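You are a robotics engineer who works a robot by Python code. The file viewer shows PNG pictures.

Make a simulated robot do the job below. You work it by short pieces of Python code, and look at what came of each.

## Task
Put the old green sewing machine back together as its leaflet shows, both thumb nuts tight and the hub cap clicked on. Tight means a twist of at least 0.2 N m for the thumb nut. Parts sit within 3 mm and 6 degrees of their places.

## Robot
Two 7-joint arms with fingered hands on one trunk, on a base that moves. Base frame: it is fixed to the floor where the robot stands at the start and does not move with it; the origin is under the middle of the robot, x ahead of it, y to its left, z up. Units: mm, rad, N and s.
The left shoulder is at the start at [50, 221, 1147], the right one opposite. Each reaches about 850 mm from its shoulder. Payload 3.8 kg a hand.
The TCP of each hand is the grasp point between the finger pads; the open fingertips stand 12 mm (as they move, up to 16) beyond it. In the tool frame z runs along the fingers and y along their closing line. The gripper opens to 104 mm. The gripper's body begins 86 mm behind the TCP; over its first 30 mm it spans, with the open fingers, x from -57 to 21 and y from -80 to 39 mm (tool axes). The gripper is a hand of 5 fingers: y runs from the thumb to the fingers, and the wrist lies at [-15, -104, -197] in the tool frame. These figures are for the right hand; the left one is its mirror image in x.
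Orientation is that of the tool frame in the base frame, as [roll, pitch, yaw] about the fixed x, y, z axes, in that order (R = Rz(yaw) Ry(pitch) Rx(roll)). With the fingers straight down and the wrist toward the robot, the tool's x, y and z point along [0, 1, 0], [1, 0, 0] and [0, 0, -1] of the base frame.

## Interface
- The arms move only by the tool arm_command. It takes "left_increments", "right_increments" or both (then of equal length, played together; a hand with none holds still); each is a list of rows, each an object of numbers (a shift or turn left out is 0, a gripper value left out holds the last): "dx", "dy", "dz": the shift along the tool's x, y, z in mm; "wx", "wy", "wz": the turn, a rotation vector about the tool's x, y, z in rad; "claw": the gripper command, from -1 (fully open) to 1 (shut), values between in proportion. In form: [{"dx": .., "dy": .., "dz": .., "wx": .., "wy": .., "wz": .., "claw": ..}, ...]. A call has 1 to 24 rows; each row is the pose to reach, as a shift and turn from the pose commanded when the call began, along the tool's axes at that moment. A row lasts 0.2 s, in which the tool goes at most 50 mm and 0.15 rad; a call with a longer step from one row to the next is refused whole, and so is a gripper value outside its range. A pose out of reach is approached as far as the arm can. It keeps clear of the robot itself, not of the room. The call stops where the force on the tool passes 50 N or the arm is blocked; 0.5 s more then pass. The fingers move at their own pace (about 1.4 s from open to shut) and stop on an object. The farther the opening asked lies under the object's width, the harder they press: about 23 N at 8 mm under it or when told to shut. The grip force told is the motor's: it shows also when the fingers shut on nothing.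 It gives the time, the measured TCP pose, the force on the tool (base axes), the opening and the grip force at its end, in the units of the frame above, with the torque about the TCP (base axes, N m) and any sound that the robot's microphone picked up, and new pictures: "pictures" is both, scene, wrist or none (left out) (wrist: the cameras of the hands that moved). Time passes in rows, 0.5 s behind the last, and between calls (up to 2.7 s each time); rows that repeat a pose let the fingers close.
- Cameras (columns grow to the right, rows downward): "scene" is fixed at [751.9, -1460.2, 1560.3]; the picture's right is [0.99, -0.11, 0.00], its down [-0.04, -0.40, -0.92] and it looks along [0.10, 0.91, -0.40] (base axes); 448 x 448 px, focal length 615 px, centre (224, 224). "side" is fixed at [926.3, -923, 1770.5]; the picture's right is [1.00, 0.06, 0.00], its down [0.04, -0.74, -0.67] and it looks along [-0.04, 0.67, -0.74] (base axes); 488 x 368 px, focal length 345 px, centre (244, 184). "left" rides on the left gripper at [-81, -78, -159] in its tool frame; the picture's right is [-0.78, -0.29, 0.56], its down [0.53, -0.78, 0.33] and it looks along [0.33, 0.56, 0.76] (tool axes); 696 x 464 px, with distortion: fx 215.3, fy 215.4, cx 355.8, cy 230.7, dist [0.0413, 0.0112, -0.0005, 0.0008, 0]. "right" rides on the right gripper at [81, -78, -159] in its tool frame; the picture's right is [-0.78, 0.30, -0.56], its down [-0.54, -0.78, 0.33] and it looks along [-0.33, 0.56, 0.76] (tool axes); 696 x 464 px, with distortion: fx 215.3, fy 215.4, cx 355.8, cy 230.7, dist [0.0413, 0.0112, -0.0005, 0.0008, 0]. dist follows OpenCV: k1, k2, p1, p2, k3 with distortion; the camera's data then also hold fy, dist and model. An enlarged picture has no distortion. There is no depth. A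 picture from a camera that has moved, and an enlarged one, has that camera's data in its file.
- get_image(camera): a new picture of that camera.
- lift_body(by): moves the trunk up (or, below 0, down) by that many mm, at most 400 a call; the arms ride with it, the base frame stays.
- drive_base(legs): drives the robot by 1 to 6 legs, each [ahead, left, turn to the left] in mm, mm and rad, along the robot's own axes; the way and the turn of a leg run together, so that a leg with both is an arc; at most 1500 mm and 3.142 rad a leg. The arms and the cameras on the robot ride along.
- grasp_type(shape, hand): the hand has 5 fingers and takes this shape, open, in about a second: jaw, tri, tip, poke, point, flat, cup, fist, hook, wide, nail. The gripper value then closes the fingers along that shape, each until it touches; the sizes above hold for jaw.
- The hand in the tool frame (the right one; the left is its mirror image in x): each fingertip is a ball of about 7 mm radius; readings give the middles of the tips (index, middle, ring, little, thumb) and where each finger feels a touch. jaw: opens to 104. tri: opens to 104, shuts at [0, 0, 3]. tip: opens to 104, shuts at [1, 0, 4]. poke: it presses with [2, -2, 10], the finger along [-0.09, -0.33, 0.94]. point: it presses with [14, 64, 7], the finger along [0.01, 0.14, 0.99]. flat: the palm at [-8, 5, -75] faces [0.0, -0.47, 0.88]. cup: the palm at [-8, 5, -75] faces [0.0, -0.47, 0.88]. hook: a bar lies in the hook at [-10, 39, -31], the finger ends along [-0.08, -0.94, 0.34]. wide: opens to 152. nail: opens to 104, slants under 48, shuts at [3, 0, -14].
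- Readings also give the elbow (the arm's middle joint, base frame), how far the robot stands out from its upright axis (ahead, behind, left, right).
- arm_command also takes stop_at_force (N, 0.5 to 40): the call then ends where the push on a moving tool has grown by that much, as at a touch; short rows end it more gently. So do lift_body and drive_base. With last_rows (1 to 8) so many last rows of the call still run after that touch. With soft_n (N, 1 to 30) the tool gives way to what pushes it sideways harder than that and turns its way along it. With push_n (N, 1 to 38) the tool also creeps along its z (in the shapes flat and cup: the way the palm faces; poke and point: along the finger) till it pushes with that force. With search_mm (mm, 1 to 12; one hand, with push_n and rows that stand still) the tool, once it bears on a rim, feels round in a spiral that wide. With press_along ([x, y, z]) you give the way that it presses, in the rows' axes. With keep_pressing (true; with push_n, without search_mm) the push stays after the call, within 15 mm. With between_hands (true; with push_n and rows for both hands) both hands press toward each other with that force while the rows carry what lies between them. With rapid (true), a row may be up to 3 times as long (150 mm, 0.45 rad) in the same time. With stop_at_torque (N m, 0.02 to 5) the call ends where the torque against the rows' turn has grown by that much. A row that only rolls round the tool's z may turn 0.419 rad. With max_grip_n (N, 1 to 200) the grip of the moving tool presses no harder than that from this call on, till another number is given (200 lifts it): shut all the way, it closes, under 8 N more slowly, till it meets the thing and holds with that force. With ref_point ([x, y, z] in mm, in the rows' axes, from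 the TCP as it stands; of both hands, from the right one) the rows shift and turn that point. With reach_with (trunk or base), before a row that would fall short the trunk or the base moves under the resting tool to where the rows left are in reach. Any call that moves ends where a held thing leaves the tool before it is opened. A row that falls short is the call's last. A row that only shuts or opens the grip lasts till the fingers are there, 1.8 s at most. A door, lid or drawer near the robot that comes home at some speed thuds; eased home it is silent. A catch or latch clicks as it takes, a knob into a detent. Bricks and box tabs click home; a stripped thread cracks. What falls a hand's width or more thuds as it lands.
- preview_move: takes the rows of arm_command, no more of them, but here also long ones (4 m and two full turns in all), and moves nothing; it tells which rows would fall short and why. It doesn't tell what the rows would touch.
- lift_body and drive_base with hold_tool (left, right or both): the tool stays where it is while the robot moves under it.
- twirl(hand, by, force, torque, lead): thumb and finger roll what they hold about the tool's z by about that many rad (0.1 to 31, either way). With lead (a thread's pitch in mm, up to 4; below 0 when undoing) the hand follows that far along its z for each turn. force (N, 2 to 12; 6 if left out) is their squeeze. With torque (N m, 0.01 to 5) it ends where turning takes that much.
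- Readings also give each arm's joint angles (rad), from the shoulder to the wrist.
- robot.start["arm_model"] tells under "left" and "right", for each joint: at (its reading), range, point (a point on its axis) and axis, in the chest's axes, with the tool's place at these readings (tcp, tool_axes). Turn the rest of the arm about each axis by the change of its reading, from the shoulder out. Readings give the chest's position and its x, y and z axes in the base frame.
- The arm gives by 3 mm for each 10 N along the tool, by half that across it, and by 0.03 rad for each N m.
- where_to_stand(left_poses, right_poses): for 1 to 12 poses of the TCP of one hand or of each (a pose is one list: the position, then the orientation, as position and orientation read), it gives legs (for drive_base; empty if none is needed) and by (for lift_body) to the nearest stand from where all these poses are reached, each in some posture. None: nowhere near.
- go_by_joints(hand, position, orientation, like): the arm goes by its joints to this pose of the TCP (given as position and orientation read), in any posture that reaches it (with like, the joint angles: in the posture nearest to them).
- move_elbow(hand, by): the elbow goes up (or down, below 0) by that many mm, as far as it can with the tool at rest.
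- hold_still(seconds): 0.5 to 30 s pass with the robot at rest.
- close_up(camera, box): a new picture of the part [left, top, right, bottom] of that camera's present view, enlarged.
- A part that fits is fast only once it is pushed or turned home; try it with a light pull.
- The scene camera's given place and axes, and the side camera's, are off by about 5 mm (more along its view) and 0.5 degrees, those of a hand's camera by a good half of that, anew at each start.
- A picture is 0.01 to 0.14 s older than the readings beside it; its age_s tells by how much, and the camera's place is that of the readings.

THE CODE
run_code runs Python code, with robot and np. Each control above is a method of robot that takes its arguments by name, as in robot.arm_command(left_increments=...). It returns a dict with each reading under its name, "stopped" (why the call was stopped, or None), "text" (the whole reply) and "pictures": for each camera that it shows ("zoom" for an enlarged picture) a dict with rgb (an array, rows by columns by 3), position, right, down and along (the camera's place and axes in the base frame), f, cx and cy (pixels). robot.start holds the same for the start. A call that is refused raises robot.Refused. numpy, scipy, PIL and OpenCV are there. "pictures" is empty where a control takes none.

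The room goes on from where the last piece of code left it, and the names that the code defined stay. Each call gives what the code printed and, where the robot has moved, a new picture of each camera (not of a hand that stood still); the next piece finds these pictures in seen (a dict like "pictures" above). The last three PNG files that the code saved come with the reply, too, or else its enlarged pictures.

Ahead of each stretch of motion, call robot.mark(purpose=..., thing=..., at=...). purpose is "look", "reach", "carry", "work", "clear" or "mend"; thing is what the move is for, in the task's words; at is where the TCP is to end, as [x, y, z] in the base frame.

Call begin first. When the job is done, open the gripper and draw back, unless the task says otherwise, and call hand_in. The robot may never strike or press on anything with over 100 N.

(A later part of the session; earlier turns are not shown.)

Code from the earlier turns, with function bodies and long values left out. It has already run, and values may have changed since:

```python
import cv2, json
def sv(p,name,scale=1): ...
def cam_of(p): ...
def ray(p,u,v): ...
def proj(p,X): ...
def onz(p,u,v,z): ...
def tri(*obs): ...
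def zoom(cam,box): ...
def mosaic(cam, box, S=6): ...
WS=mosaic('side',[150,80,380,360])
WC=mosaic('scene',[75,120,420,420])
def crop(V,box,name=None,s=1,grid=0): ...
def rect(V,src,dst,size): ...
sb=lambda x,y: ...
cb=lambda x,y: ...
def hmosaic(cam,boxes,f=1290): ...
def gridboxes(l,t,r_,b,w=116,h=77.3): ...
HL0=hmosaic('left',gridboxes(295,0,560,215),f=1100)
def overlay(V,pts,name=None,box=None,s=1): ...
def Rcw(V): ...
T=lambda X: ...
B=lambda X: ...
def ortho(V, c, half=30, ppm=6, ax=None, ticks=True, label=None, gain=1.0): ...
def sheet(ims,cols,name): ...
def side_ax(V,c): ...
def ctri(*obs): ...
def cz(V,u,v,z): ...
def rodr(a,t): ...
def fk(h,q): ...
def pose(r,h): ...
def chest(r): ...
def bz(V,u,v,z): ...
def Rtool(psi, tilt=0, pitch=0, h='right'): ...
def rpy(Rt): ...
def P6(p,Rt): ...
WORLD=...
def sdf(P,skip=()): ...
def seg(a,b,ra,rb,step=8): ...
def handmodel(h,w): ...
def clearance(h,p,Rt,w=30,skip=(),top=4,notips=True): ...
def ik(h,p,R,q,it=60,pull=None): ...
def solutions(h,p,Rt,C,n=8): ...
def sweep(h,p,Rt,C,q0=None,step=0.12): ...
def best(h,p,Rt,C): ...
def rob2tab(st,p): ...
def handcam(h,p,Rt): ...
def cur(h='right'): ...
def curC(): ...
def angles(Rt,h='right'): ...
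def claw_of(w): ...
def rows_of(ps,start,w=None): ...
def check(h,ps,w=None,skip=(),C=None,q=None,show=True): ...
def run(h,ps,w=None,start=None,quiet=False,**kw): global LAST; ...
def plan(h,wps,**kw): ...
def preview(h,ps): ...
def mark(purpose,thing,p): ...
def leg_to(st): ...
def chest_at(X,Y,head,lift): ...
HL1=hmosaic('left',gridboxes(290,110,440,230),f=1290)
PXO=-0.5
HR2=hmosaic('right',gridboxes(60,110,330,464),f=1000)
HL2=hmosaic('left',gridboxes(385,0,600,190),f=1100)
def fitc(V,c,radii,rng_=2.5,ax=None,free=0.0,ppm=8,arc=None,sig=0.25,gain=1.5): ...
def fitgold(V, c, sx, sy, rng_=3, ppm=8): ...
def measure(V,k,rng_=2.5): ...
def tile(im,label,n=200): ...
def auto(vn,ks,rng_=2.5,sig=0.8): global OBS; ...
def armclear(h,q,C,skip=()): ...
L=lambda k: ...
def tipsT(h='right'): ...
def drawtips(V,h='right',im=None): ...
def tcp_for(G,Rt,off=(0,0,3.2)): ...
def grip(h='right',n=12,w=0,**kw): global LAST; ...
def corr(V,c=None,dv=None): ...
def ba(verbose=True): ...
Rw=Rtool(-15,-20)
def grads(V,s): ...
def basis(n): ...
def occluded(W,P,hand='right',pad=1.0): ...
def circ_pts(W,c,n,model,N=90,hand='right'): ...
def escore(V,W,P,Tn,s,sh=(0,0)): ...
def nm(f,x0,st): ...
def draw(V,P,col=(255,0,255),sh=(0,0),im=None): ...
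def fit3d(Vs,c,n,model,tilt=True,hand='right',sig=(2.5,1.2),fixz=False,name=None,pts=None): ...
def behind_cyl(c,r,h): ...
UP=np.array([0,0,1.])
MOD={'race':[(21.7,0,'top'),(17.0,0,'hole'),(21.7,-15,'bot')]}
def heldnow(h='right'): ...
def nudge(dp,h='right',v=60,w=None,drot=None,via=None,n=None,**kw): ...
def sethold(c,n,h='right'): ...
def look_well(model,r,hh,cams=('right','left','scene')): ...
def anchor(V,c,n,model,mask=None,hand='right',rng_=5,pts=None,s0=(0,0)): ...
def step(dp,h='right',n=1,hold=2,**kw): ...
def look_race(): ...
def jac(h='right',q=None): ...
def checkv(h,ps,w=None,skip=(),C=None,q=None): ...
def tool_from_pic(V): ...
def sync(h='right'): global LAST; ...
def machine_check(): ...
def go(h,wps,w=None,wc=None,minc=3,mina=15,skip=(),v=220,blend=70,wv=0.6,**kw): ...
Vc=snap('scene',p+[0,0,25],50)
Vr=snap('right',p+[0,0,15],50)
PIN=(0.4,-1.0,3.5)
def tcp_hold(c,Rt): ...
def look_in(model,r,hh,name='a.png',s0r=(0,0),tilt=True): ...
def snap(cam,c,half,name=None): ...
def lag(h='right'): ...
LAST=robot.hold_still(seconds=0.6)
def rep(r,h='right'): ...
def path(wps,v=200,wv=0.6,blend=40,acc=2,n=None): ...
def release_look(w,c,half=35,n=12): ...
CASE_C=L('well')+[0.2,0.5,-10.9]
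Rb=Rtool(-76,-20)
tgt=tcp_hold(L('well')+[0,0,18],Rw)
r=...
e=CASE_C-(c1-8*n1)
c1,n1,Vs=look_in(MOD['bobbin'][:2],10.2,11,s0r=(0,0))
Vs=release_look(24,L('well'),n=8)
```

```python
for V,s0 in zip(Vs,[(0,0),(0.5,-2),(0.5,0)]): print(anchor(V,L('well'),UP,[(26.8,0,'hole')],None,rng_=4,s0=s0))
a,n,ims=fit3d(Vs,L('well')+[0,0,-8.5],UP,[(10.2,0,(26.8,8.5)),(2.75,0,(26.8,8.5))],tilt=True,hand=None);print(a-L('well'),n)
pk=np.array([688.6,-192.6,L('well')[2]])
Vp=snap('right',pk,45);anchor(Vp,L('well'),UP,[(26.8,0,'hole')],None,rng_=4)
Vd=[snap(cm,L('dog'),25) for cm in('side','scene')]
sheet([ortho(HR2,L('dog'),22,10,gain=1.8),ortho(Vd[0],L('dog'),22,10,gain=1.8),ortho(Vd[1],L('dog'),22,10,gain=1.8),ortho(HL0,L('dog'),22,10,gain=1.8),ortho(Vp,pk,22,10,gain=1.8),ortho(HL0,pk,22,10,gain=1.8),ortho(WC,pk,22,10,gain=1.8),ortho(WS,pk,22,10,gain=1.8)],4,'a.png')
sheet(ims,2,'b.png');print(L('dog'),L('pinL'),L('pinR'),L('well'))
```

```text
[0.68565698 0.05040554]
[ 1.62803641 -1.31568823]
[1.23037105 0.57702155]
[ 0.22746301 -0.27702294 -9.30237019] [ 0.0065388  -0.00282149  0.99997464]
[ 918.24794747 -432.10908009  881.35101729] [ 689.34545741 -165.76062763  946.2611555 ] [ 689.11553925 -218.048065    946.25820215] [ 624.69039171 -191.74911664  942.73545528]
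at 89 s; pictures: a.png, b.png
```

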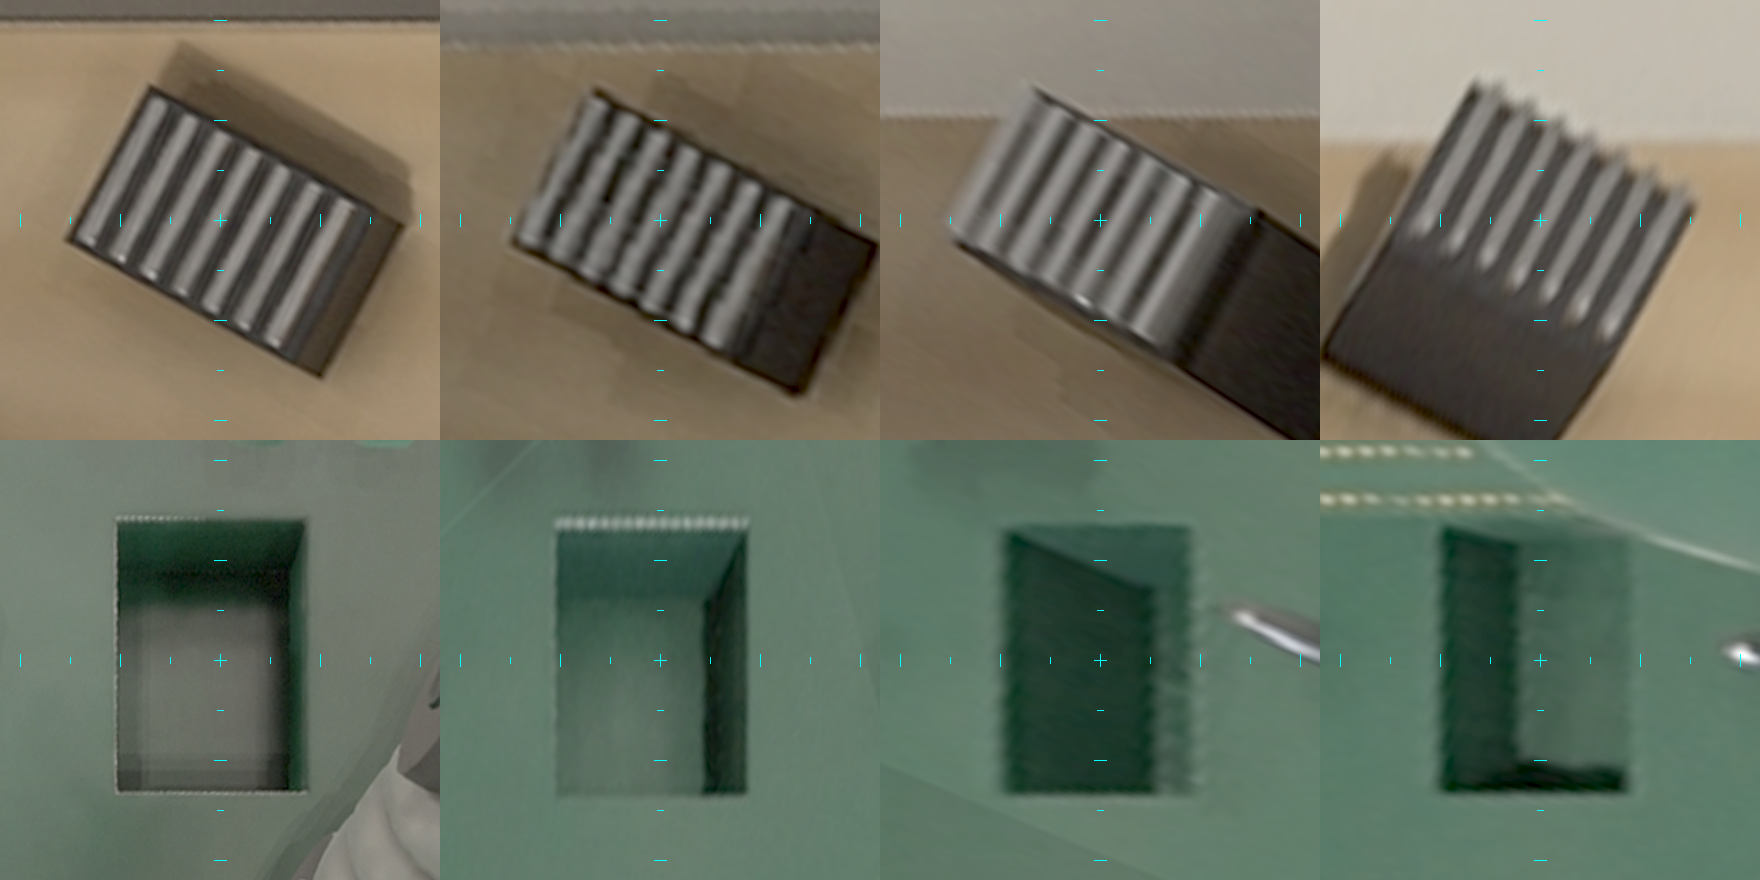

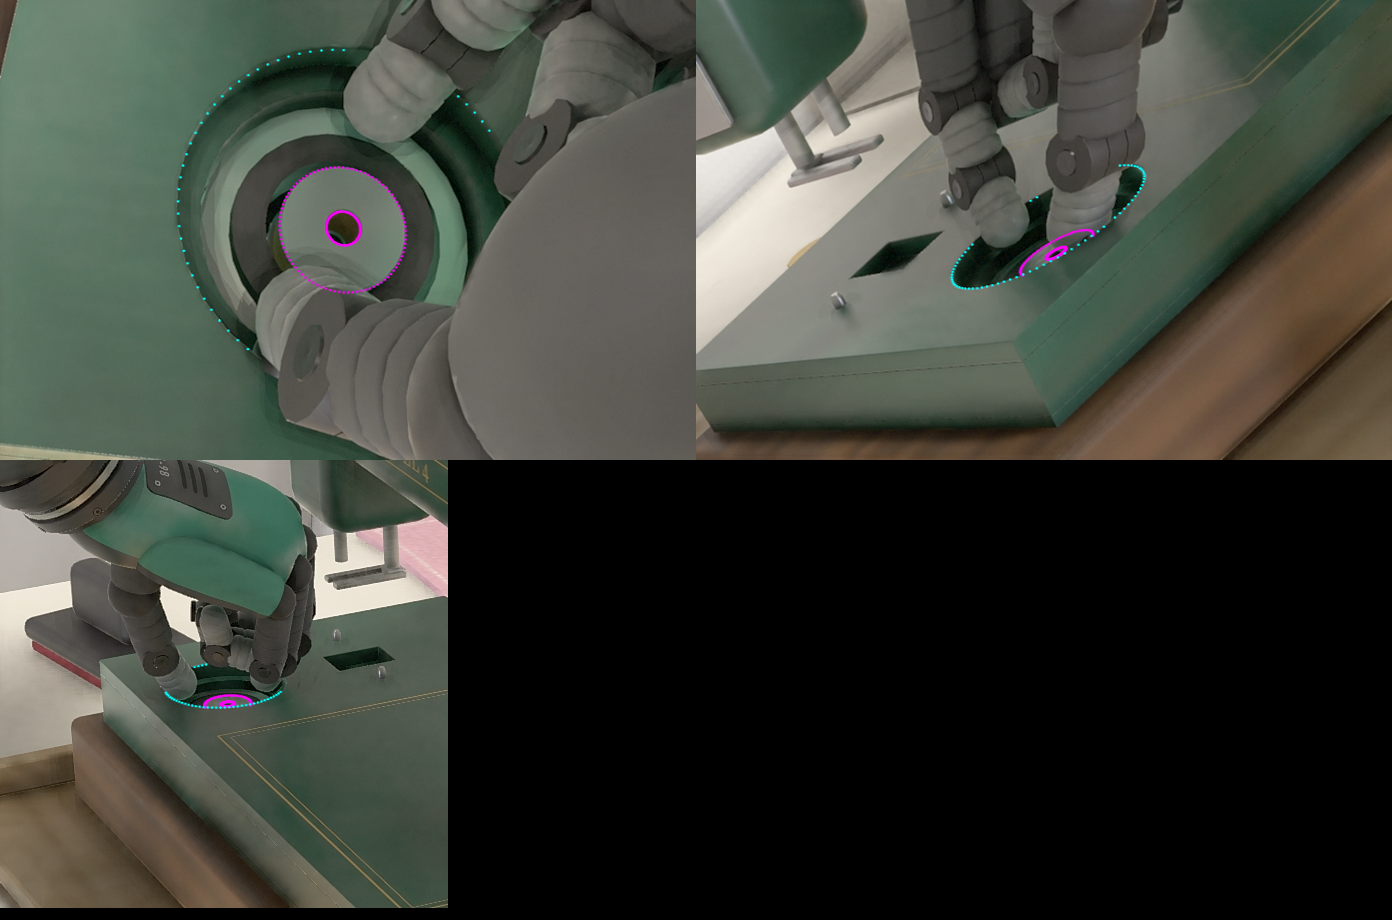

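```python
POCK=np.array([688.8,-191.9,L('well')[2]])
p,R=cur();c=p-R[:,2]*55
HVr=snap('right',p-R[:,2]*30,70);HVl=hmosaic('left',gridboxes(400,40,560,170),f=900);HVc=snap('scene',c,75);HVs=snap('side',c,75)
def drawmodel(V,h,w,model=None):
    im=draw(V,[]);W=corr(V);S,Lb=(model or handmodel)(h,w);p,R=cur(h)
    for s,l in zip(S,Lb):
        if l in('cam','wrist','flange') and V['cam']==h: continue
        X=B(p+R@s[:3]);z=(X-W['position'])@W['along']
        if z<30: continue
        u,v=proj(W,X)+PXO;cv2.circle(im,(int(u),int(v)),int(s[3]*W['f']/z),(255,255,0),1)
    return im
sheet([cv2.resize(drawmodel(HVc,'right',24),None,fx=2,fy=2),cv2.resize(draw(HVc,[]),None,fx=2,fy=2)],2,'a.png')
sv(draw(HVl,[]),'b.png');sv(cv2.resize(draw(HVr,[]),None,fx=2,fy=2),'c.png');print(HVl['rgb'].shape,LAST['right_fingertips'])
```

```text
(524, 654, 3) [[-0.3, 19.5, 4.8], [-8.7, -3.1, -52.1], [-24.7, -8.2, -58.1], [-37.2, -6.7, -64.9], [0.9, -18.9, 3.2]]
at 89 s; pictures: a.png, b.png, c.png
```

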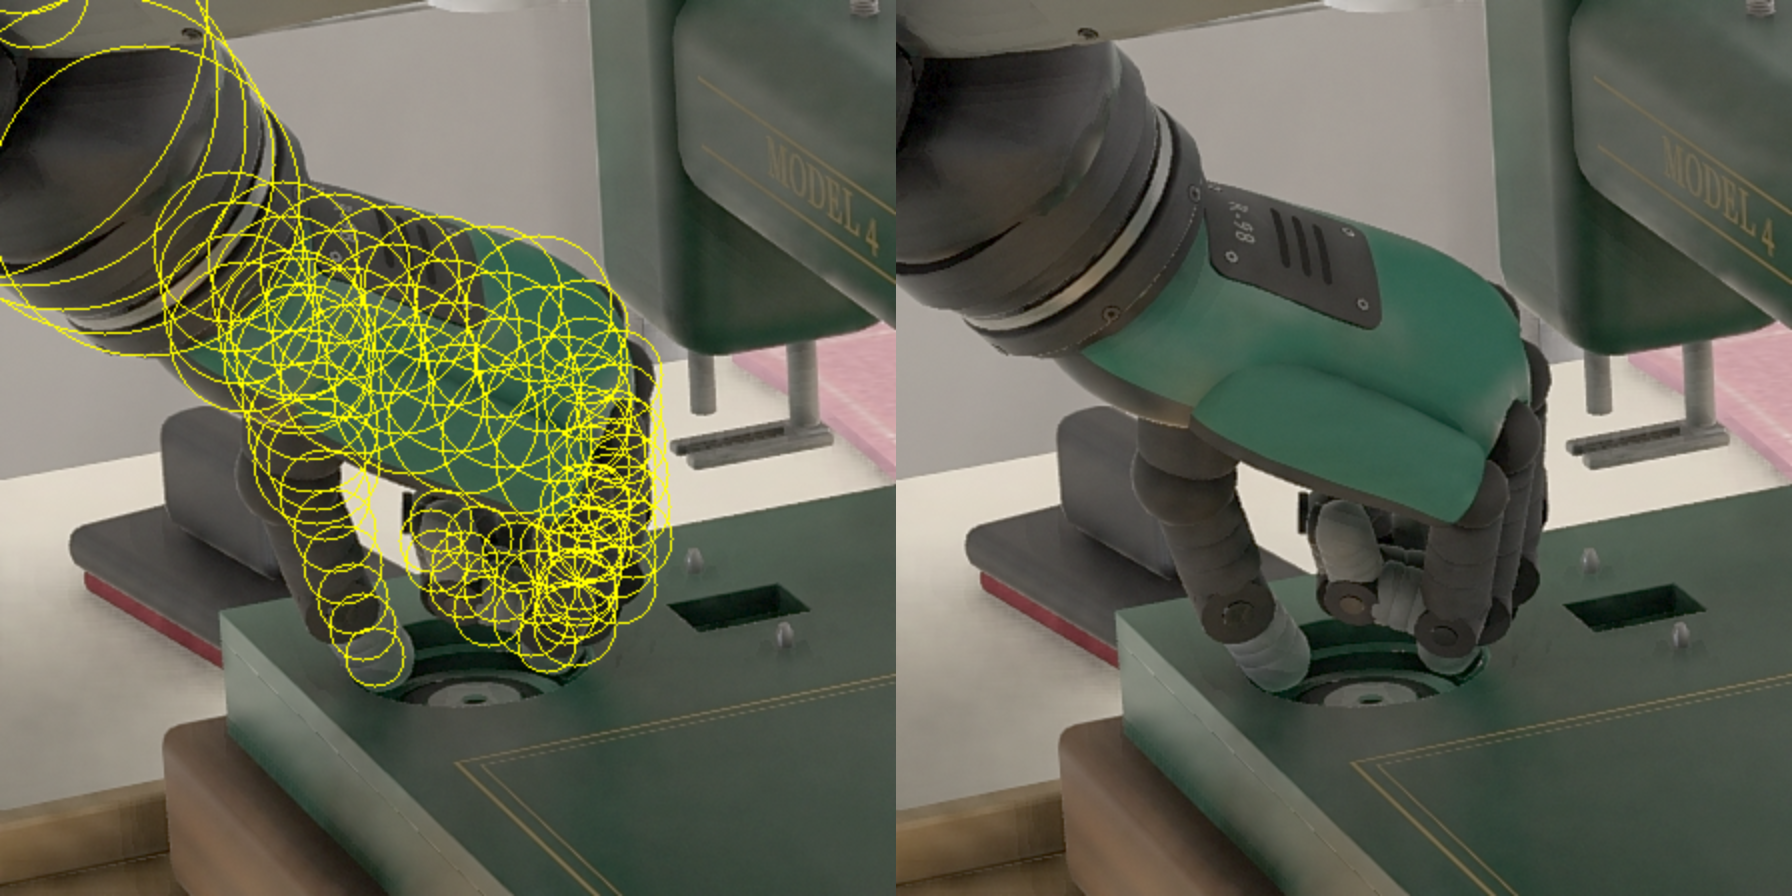

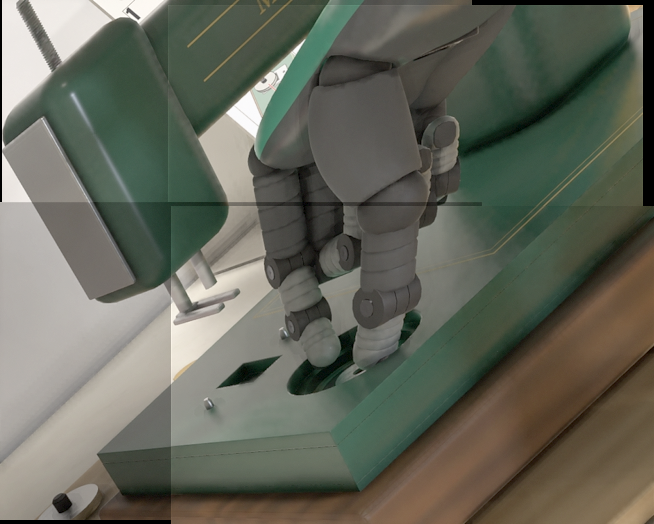

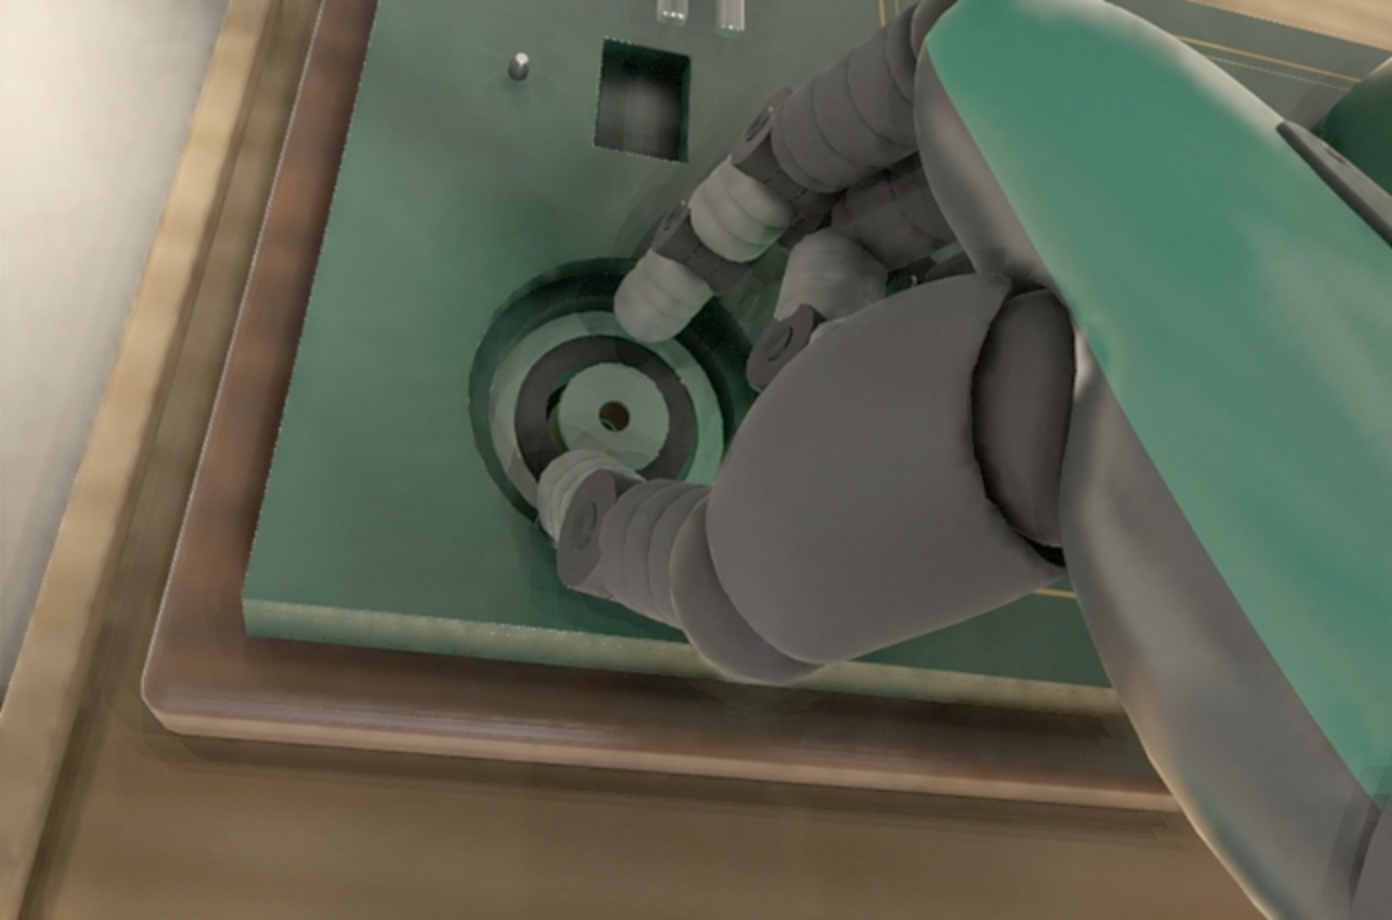

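```python
p,R=cur()
def tt(*obs):
    X,e=tri(*[(corr(V),u,v) for V,u,v in obs]);return (R.T@(T(X)-p)).round(1),e
def onx(V,u,v,x,p=None,R_=None):
    p_,R_=(cur() if p is None else (p,R_));o,d=ray(corr(V),u,v);o=R_.T@(T(o)-p_);d=R_.T@T(d);return (o+d*(x-o[0])/d[0]).round(1)
for nm_,a,b in[('iPIP',(270,272),(760,125)),('iDIP',(291,326),(672,222)),('mDIP',(345,250),(780,341)),('tIP',(367,307),(585,522)),('tMCP',(391,207),(755,590)),('iMCP',(265,160),(950,25))]:
    print(nm_,tt((HVl,*a),(HVr,b[0]/2,b[1]/2)))
sc=lambda u,v:((u-896)/2,v/2)
print('tMCP',tt((HVl,391,207),(HVc,*sc(1180,478))),'tCMC',tt((HVl,357,75),(HVr,1040/2,420/2)))
for nm_,a,xs in[('lPIP',(1446,634),(-46,-49,-52)),('lDIP',(1351,604),(-42,-45,-48)),('lMCP',(1487,485),(-45,-48)),('rMCP',(1515,425),(-29,)),('mMCP',(1533,368),(-10,))]:
    print(nm_,[onx(HVc,*sc(*a),x) for x in xs])
print('ltip',tt((HVl,441,133),(HVc,*sc(1343,525))))
# nail-shape views (opening 40)
pn,Rn=tool_from_pic(Vr)
sv(cv2.resize(draw(Vr,[]),None,fx=1.5,fy=1.5),'a.png');sv(cv2.resize(draw(Vc,[]),None,fx=2,fy=2),'b.png')
# head outline
hd=[ortho(WC,[698,-216,1020],60,6,ax=([1,0,0],[0,0,1]),gain=1.8),ortho(HL0,[668,-190,1020],60,6,ax=([0,-1,0],[0,0,1]),gain=1.8),ortho(HL2,[668,-190,1020],60,6,ax=([0,-1,0],[0,0,1]),gain=1.8),ortho(HL1,[698,-160,1020],60,6,ax=([1,0,0],[0,0,1]),gain=1.8)]
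sheet(hd,2,'c.png')
```

```text
iPIP (array([ 11.2,  35.3, -35.4]), [0.1, 0.1])
iDIP (array([  8.4,  27.1, -11.3]), [0.0, 0.0])
mDIP (array([ -2.6,   2. , -37.2]), [0.7, 0.7])
tIP (array([  8.2, -28.8, -18.3]), [0.5, 0.5])
tMCP (array([  1.8, -37.4, -51.2]), [0.0, 0.0])
iMCP (array([ 13.5,  27.6, -79.3]), [1.0, 1.0])
tMCP (array([  1. , -36.5, -50.9]), [0.3, 0.3]) tCMC (array([  7.1, -27.9, -95.5]), [1.3, 1.3])
lPIP [array([-46. ,  14.1, -40.4]), array([-49. ,  13.8, -43. ]), array([-52. ,  13.4, -45.7])]
lDIP [array([-42. ,  -5.3, -47.9]), array([-45. ,  -5.6, -50.5]), array([-48. ,  -5.9, -53.2])]
lMCP [array([-45. ,  23.7, -80. ]), array([-48. ,  23.3, -82.6])]
rMCP [array([-29. ,  31.8, -82.2])]
mMCP [array([-10. ,  38.3, -81.5])]
ltip (array([-38.5,  -6.1, -66.9]), [0.2, 0.2])
at 89 s; pictures: a.png, b.png, c.png
```

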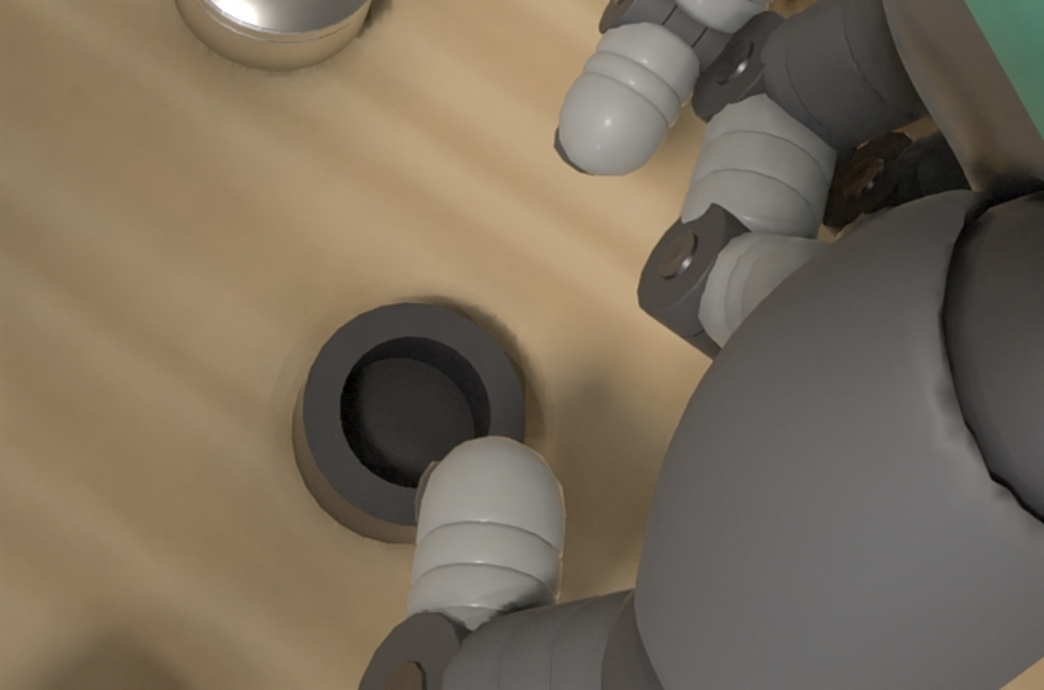

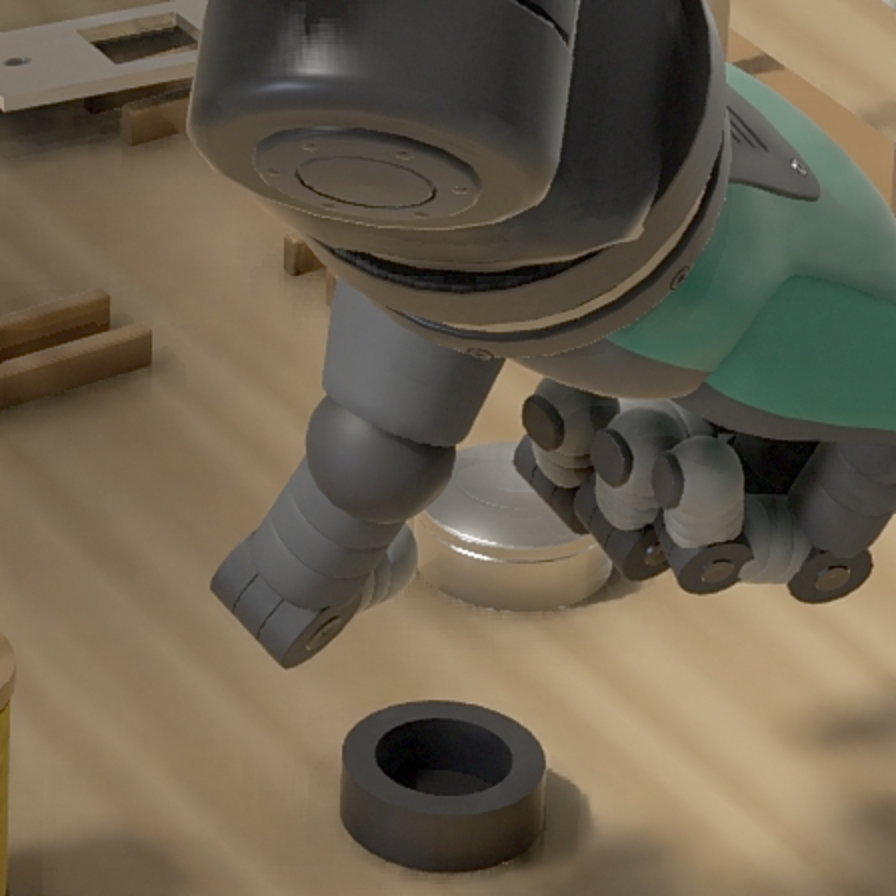

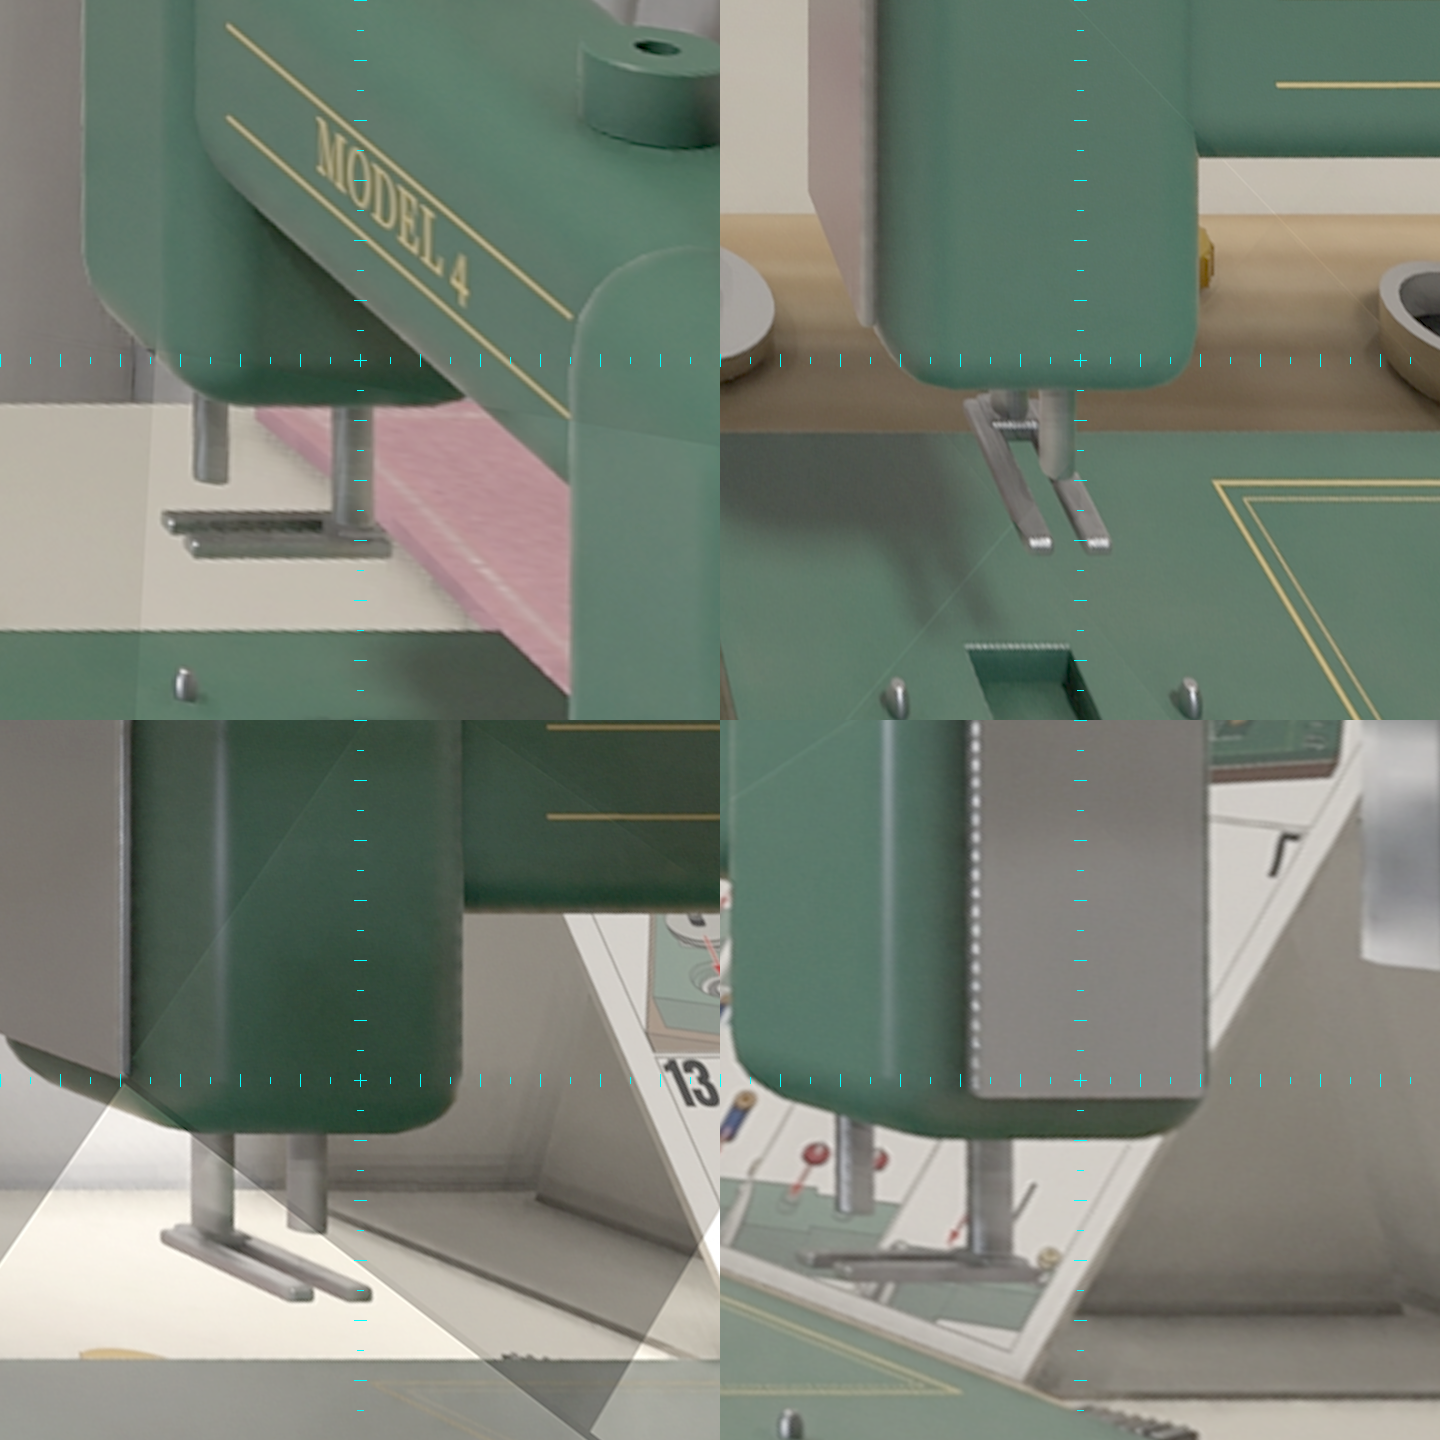

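```python
print(onx(Vc,325/2,632/2,-7.5,pn,Rn),onx(Vc,380/2,453/2,1.5,pn,Rn),onx(Vr,405/1.5,675/1.5,8.5,pn,Rn),onx(Vc,833/2,575/2,-49,pn,Rn))
SHAPE={'right':'tip','left':'jaw'}
def two(a,b,l1,l2,sg):
    a,b=np.array(a,float),np.array(b,float);d=np.linalg.norm(b-a);u=(b-a)/d;d=min(d,l1+l2-.01);x=(d*d+l1*l1-l2*l2)/(2*d);return a+x*u+sg*np.sqrt(max(l1*l1-x*x,0))*np.array([u[1],-u[0]])
def handmodel(h,w):
    y=w/2+7;nail=SHAPE[h]=='nail' and w<50;S=[];Lb=[]
    def add(n,s): S.append(s);Lb.extend([n]*len(s))
    zi,zt=(-14.7,-15.3) if nail else (4,3)
    si=np.radians(68 if nail else np.interp(y,[7,19,38,59],[32,26,17,3]));st=np.radians(72 if nail else np.interp(y,[7,19,38,59],[33,25,12,-14]))
    dip=np.array([y+17.5*np.sin(si),zi-17.5*np.cos(si)]);pip=two([30,-80],dip,45.3,25.5,1)
    ip=np.array([-y-22*np.sin(st),zt-22*np.cos(st)]);mc=two([-28,-95],ip,45,34,-1) if nail else np.array([-37-(y-19)*.22,-51])
    add('index',np.r_[seg([12,30,-80],[4,*pip],9.5,8.5),seg([4,*pip],[2,*dip],8.5,7.5)]);add('tips',np.r_[seg([2,*dip],[0,y,zi],7.5,7),seg([.5,*ip],[0,-y,zt],8.5,7.5)])
    add('thumb',np.r_[seg([7,-28,-93],[3,*(mc*.8+np.array([-28,-95])*.2)],15,14),seg([1.5,*mc],[.5,*ip],11.5,8.5)])
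    for nm_,pts in(('middle',[[-10,35,-81],[-9,28,-35],[-9,2,-37],[-9,-3,-52]]),('ring',[[-29,30,-82],[-27,22,-39],[-25,-2,-43],[-25,-8,-58]]),('little',[[-46,23,-81],[-42.5,14,-43],[-39,-5.6,-50.5],[-37,-7,-65]])):
        add(nm_,np.r_[seg(pts[0],pts[1],9.5,8),seg(pts[1],pts[2],8,7.5),seg(pts[2],pts[3],7.5,7)])
    for x in(7,-9,-26,-42): add('palm',seg([x,22,-86],[x*0.6-7,-45,-117],14,16,12))
    add('flange',seg([-15,-62,-141],[-15,-85,-172],32,40,12));add('wrist',np.array([[-15,-104,-197,55.]]))
    add('cam',seg([81,-80,-163],[30,-80,-163],22,12,15))
    S=np.concatenate(S)
    if h=='left': S[:,0]*=-1
    return S,np.array(Lb)
WORLD['head']=([671,-215,1008],[725,-159.5,1107.7],1);WORLD['arm']=([674,-380,1049],[722,-200,1097.7],1);WORLD['pillar']=([665,-436,930],[731,-359,1097.7],1)
WORLD['foot']=([677,-200.5,979],[715,-183.5,983],0);WORLD['needle']=([679,-195.5,989],[712,-188.5,1009],0)
WORLD['bed']=([586,-462,900],[755,-138,942.7],0);WORLD['board']=([521,-955,850],[942,-105,872.7],0)
WORLD['pinL']=([687,-167.8,940],[691,-163.8,948.3],1);WORLD['pinR']=([687,-220,940],[691,-216,948.3],1)
SHAPE['right']='nail';sv(cv2.resize(drawmodel(HVc,'right',24),None,fx=1,fy=1),'a.png')
NAILP=(1,0,-8)
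for psi,w,g in[(0,26,(0,0,0)),(0,34,(0,0,0)),(0,26,(0,-3,0)),(-90,18,(-4,0,0)),(-90,26,(-4,0,0))]:
    for t in(-30,-34,-38):
        Rt=Rtool(psi,t);print('dog',psi,w,g,t,clearance('right',tcp_for(POCK+g+[0,0,5.5],Rt,NAILP),Rt,w,top=4))
for t in(-30,-34,-38):
    Rt=Rtool(0,t);print('plate nail',t,clearance('right',tcp_for(POCK+[0,0,11],Rt,NAILP),Rt,40,top=4))
SHAPE['right']='tip'
for psi,t,g in[(-90,-30,-8),(-90,-36,-8),(-90,-36,0),(90,45,-12),(90,55,-12)]:
    Rt=Rtool(psi,t);print('plate tip',psi,t,g,clearance('right',tcp_for(POCK+[g,0,11],Rt,PIN),Rt,70,top=4))
```

```text
[ -7.5 -39.1 -15. ] [  1.5 -29.8 -42.6] [  8.5 -46.3 -24.6] [-49.   23.9 -39. ]
dog 0 26 (0, 0, 0) -30 [('index/head', -8.4), ('palm/head', -3.3), ('palm/arm', 2.5), ('thumb/head', 2.9)]
dog 0 26 (0, 0, 0) -34 [('index/head', -3.9), ('palm/head', 1.5), ('little/bed', 2.2), ('palm/arm', 5.8)]
dog 0 26 (0, 0, 0) -38 [('little/bed', -1.7), ('index/head', 0.6), ('ring/bed', 4.7), ('palm/head', 6.2)]
dog 0 34 (0, 0, 0) -30 [('index/head', -8.3), ('palm/head', -3.3), ('palm/arm', 2.5), ('thumb/head', 2.9)]
dog 0 34 (0, 0, 0) -34 [('index/head', -3.8), ('palm/head', 1.5), ('little/bed', 2.2), ('palm/arm', 5.8)]
dog 0 34 (0, 0, 0) -38 [('little/bed', -1.7), ('index/head', 0.7), ('ring/bed', 4.7), ('palm/head', 6.2)]
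dog 0 26 (0, -3, 0) -30 [('index/head', -5.4), ('palm/head', -0.3), ('palm/arm', 2.5), ('thumb/head', 5.4)]
dog 0 26 (0, -3, 0) -34 [('index/head', -1.0), ('little/bed', 2.2), ('palm/head', 4.5), ('palm/arm', 5.8)]
dog 0 26 (0, -3, 0) -38 [('little/bed', -1.7), ('index/head', 3.4), ('ring/bed', 4.7), ('thumb/bed', 7.8)]
dog -90 18 (-4, 0, 0) -30 [('thumb/head', 3.3), ('tips/pinR', 4.4), ('tips/pinL', 4.5), ('index/head', 5.3)]
dog -90 18 (-4, 0, 0) -34 [('little/bed', 2.2), ('tips/pinR', 4.5), ('tips/pinL', 4.6), ('cam/towel', 6.9)]
dog -90 18 (-4, 0, 0) -38 [('little/bed', -1.7), ('tips/pinR', 4.6), ('ring/bed', 4.7), ('tips/pinL', 4.7)]
dog -90 26 (-4, 0, 0) -30 [('tips/pinL', 3.0), ('tips/pinR', 3.0), ('thumb/head', 3.8), ('index/head', 5.3)]
dog -90 26 (-4, 0, 0) -34 [('little/bed', 2.2), ('tips/pinL', 3.0), ('tips/pinR', 3.0), ('cam/towel', 6.9)]
dog -90 26 (-4, 0, 0) -38 [('little/bed', -1.7), ('tips/pinL', 3.1), ('tips/pinR', 3.1), ('ring/bed', 4.7)]
plate nail -30 [('index/head', -8.2), ('palm/head', -3.3), ('palm/arm', -2.1), ('thumb/head', 2.9)]
plate nail -34 [('index/head', -4.1), ('palm/arm', 0.9), ('palm/head', 1.5), ('thumb/head', 7.3)]
plate nail -38 [('index/head', -0.0), ('little/bed', 3.8), ('palm/arm', 4.5), ('palm/head', 6.2)]
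plate tip -90 -30 -8 [('thumb/head', 6.7), ('cam/towel', 7.9), ('tips/pinL', 8.8), ('tips/pinR', 10.4)]
plate tip -90 -36 -8 [('tips/pinL', 8.8), ('tips/pinR', 10.4), ('cam/towel', 11.8), ('thumb/head', 12.3)]
plate tip -90 -36 0 [('thumb/head', 4.7), ('tips/pinL', 6.9), ('cam/towel', 8.9), ('tips/pinR', 8.9)]
plate tip 90 45 -12 [('little/head', -11.3), ('ring/head', -0.7), ('little/needle', 5.1), ('ring/needle', 8.4)]
plate tip 90 55 -12 [('little/head', -0.3), ('ring/head', 7.6), ('tips/pinR', 10.8), ('index/bed', 11.7)]
at 89 s; pictures: a.png
```

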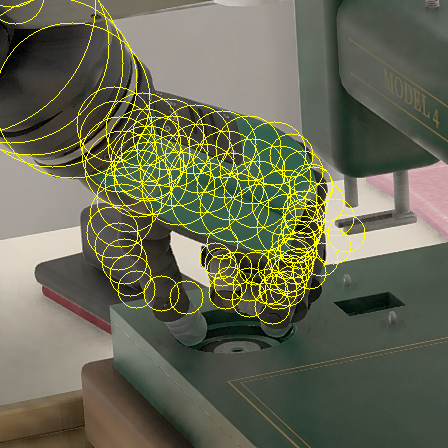

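```python
SHAPE['right']='tip'
Rp=Rtool(-90,-32);pk_t=tcp_for(POCK+[-4,0,5.5],Rp,NAILP);pk_h=pk_t+[-70,0,25]
Rpl=Rtool(-14.6,-20);pl=(L('plateH1')+L('plateH2'))/2
for st in[(200,-60,0),(230,-40,0),(200,-100,-15),(240,-60,-15),(200,-20,-15),(220,-100,-25),(200,0,-25),(260,-20,0),(150,-100,0)]:
    C=chest_at(*st,170);o=[]
    for p_,R_ in((pk_t,Rp),(pk_h,Rp),(pl,Rpl)):
        s=sweep('right',p_,R_,C,step=0.2);g=[x for x in s if x[0]>0.08 and x[1][0]>15]
        o.append(None if not g else (int(min(x[3][2] for x in g)),int(max(x[3][2] for x in g)),max(x[0] for x in g)))
    s=best('right',pk_t,Rp,C);print(st,o,None if s is None else (s[2],s[3]))
```

```text
(200, -60, 0) [(1043, 1162, 0.31), (1033, 1047, 0.26), None] (array([ 0.17, -0.09, -0.49,  1.66, -0.83, -1.67,  2.1 ]), array([ 286., -242., 1043.]))
(230, -40, 0) [(1035, 1068, 0.34), (1031, 1051, 0.3), None] (array([ 0.04, -0.07, -0.46,  1.8 , -0.86, -1.65,  2.05]), array([ 281., -229., 1035.]))
(200, -100, -15) [(1070, 1180, 0.26), (1047, 1055, 0.22), None] (array([ 0.47, -0.15, -0.92,  1.34, -0.56, -1.73,  2.3 ]), array([ 311., -289., 1077.]))
(240, -60, -15) [(1047, 1157, 0.29), (1034, 1052, 0.29), None] (array([ 0.24, -0.09, -0.79,  1.6 , -0.73, -1.69,  2.15]), array([ 292., -255., 1048.]))
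(200, -20, -15) [(1055, 1192, 0.36), (1037, 1182, 0.31), None] (array([ 0.37, -0.03, -0.75,  1.5 , -0.6 , -1.64,  2.15]), array([ 283., -241., 1059.]))
(220, -100, -25) [(1078, 1203, 0.24), (1050, 1059, 0.21), None] (array([ 0.68, -0.15, -1.29,  1.28, -0.22, -1.77,  2.48]), array([ 336., -318., 1107.]))
(200, 0, -25) [(1066, 1219, 0.38), (1042, 1205, 0.35), None] (array([ 0.58, -0.01, -1.01,  1.37, -0.36, -1.62,  2.25]), array([ 286., -251., 1087.]))
(260, -20, 0) [(1032, 1049, 0.36), (1035, 1060, 0.32), (1175, 1215, 0.35)] (array([-0.08, -0.05, -0.43,  1.93, -0.89, -1.62,  2.01]), array([ 275., -215., 1032.]))
(150, -100, 0) [(1067, 1175, 0.28), (1045, 1052, 0.2), None] (array([ 0.43, -0.09, -0.62,  1.36, -0.67, -1.71,  2.25]), array([ 303., -277., 1070.]))
at 89 s; pictures: none, as the robot has not moved
```

```python
def flip(q):
    q=np.array(q,float);q[4]=(q[4]+2*np.pi)%(2*np.pi)-np.pi;q[5]=-q[5];q[6]=(q[6]+2*np.pi)%(2*np.pi)-np.pi;return q
qf=flip(LAST['right_joint angles']);print(qf)
for C,nm_ in((curC(),'now'),(chest_at(300,-280,20,170),'a'),(chest_at(290,-250,12,170),'b'),(chest_at(300,-300,25,170),'c')):
    for p_,R_,k in((pk_t,Rp,'pocket'),(pk_h,Rp,'hover')):
        s=sweep('right',p_,R_,C,q0=qf+[0,0,0,-.3,.4,0,.6],step=0.2);print(nm_,k,[(x[0],x[1][0],int(x[3][2])) for x in s])
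        if s: x=max(s,key=lambda o:min(o[0]*150,o[1][0]));print('    ',x)
```

```text
[ 1.258       0.288      -1.939       2.007      -2.68559265  1.695
 -0.47259265]
now pocket [(0.01, 46, 1219), (0.07, 50, 1237), (0.14, 54, 1256), (0.15, 57, 1274), (0.09, 58, 1292), (0.04, 59, 1308)]
     (0.15, (57, 'head'), array([ 1.45, -0.26, -2.17,  1.17, -1.72,  1.79,  0.51]), array([ 617., -363., 1274.]))
now hover [(0.02, 90, 1258), (0.1, 103, 1280), (0.07, 113, 1302), (0.01, 115, 1322)]
     (0.1, (103, 'stud2'), array([ 1.46, -0.28, -2.08,  1.35, -1.68,  1.9 ,  0.69]), array([ 611., -356., 1280.]))
a pocket [(0.0, 37, 1226), (0.08, 43, 1248), (0.16, 48, 1271), (0.25, 53, 1293), (0.27, 55, 1315), (0.19, 56, 1335), (0.11, 57, 1352), (0.03, 58, 1367)]
     (0.27, (55, 'towel'), array([ 1.62, -0.13, -2.29,  1.53, -1.65,  1.66,  0.64]), array([ 638., -328., 1315.]))
a hover [(0.04, 79, 1267), (0.13, 96, 1293), (0.24, 101, 1319), (0.17, 102, 1342), (0.1, 103, 1364), (0.01, 107, 1383)]
     (0.24, (101, 'towel'), array([ 1.62, -0.16, -2.19,  1.69, -1.6 ,  1.77,  0.82]), array([ 633., -319., 1319.]))
b pocket [(0.0, 47, 1218), (0.07, 50, 1240), (0.15, 54, 1263), (0.24, 57, 1285), (0.25, 57, 1307), (0.18, 58, 1328), (0.11, 58, 1346), (0.02, 59, 1362)]
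     (0.25, (57, 'towel'), array([ 1.59, -0.15, -2.26,  1.52, -1.76,  1.68,  0.56]), array([ 616., -340., 1307.]))
b hover [(0.03, 89, 1264), (0.12, 103, 1290), (0.22, 110, 1316), (0.16, 109, 1340), (0.08, 110, 1363), (0.0, 113, 1382)]
     (0.22, (110, 'towel'), array([ 1.61, -0.17, -2.18,  1.72, -1.7 ,  1.78,  0.74]), array([ 612., -332., 1316.]))
c pocket [(0.0, 32, 1228), (0.08, 41, 1250), (0.17, 46, 1273), (0.25, 52, 1295), (0.27, 54, 1316), (0.18, 54, 1335), (0.09, 56, 1352), (0.01, 58, 1367)]
     (0.27, (54, 'towel'), array([ 1.62, -0.1 , -2.3 ,  1.51, -1.6 ,  1.66,  0.66]), array([ 646., -325., 1316.]))
c hover [(0.03, 74, 1265), (0.12, 91, 1290), (0.22, 99, 1315), (0.21, 99, 1339), (0.13, 101, 1361), (0.05, 105, 1380)]
     (0.22, (99, 'towel'), array([ 1.61, -0.13, -2.18,  1.66, -1.57,  1.78,  0.84]), array([ 641., -318., 1315.]))
at 89 s; pictures: none, as the robot has not moved
```

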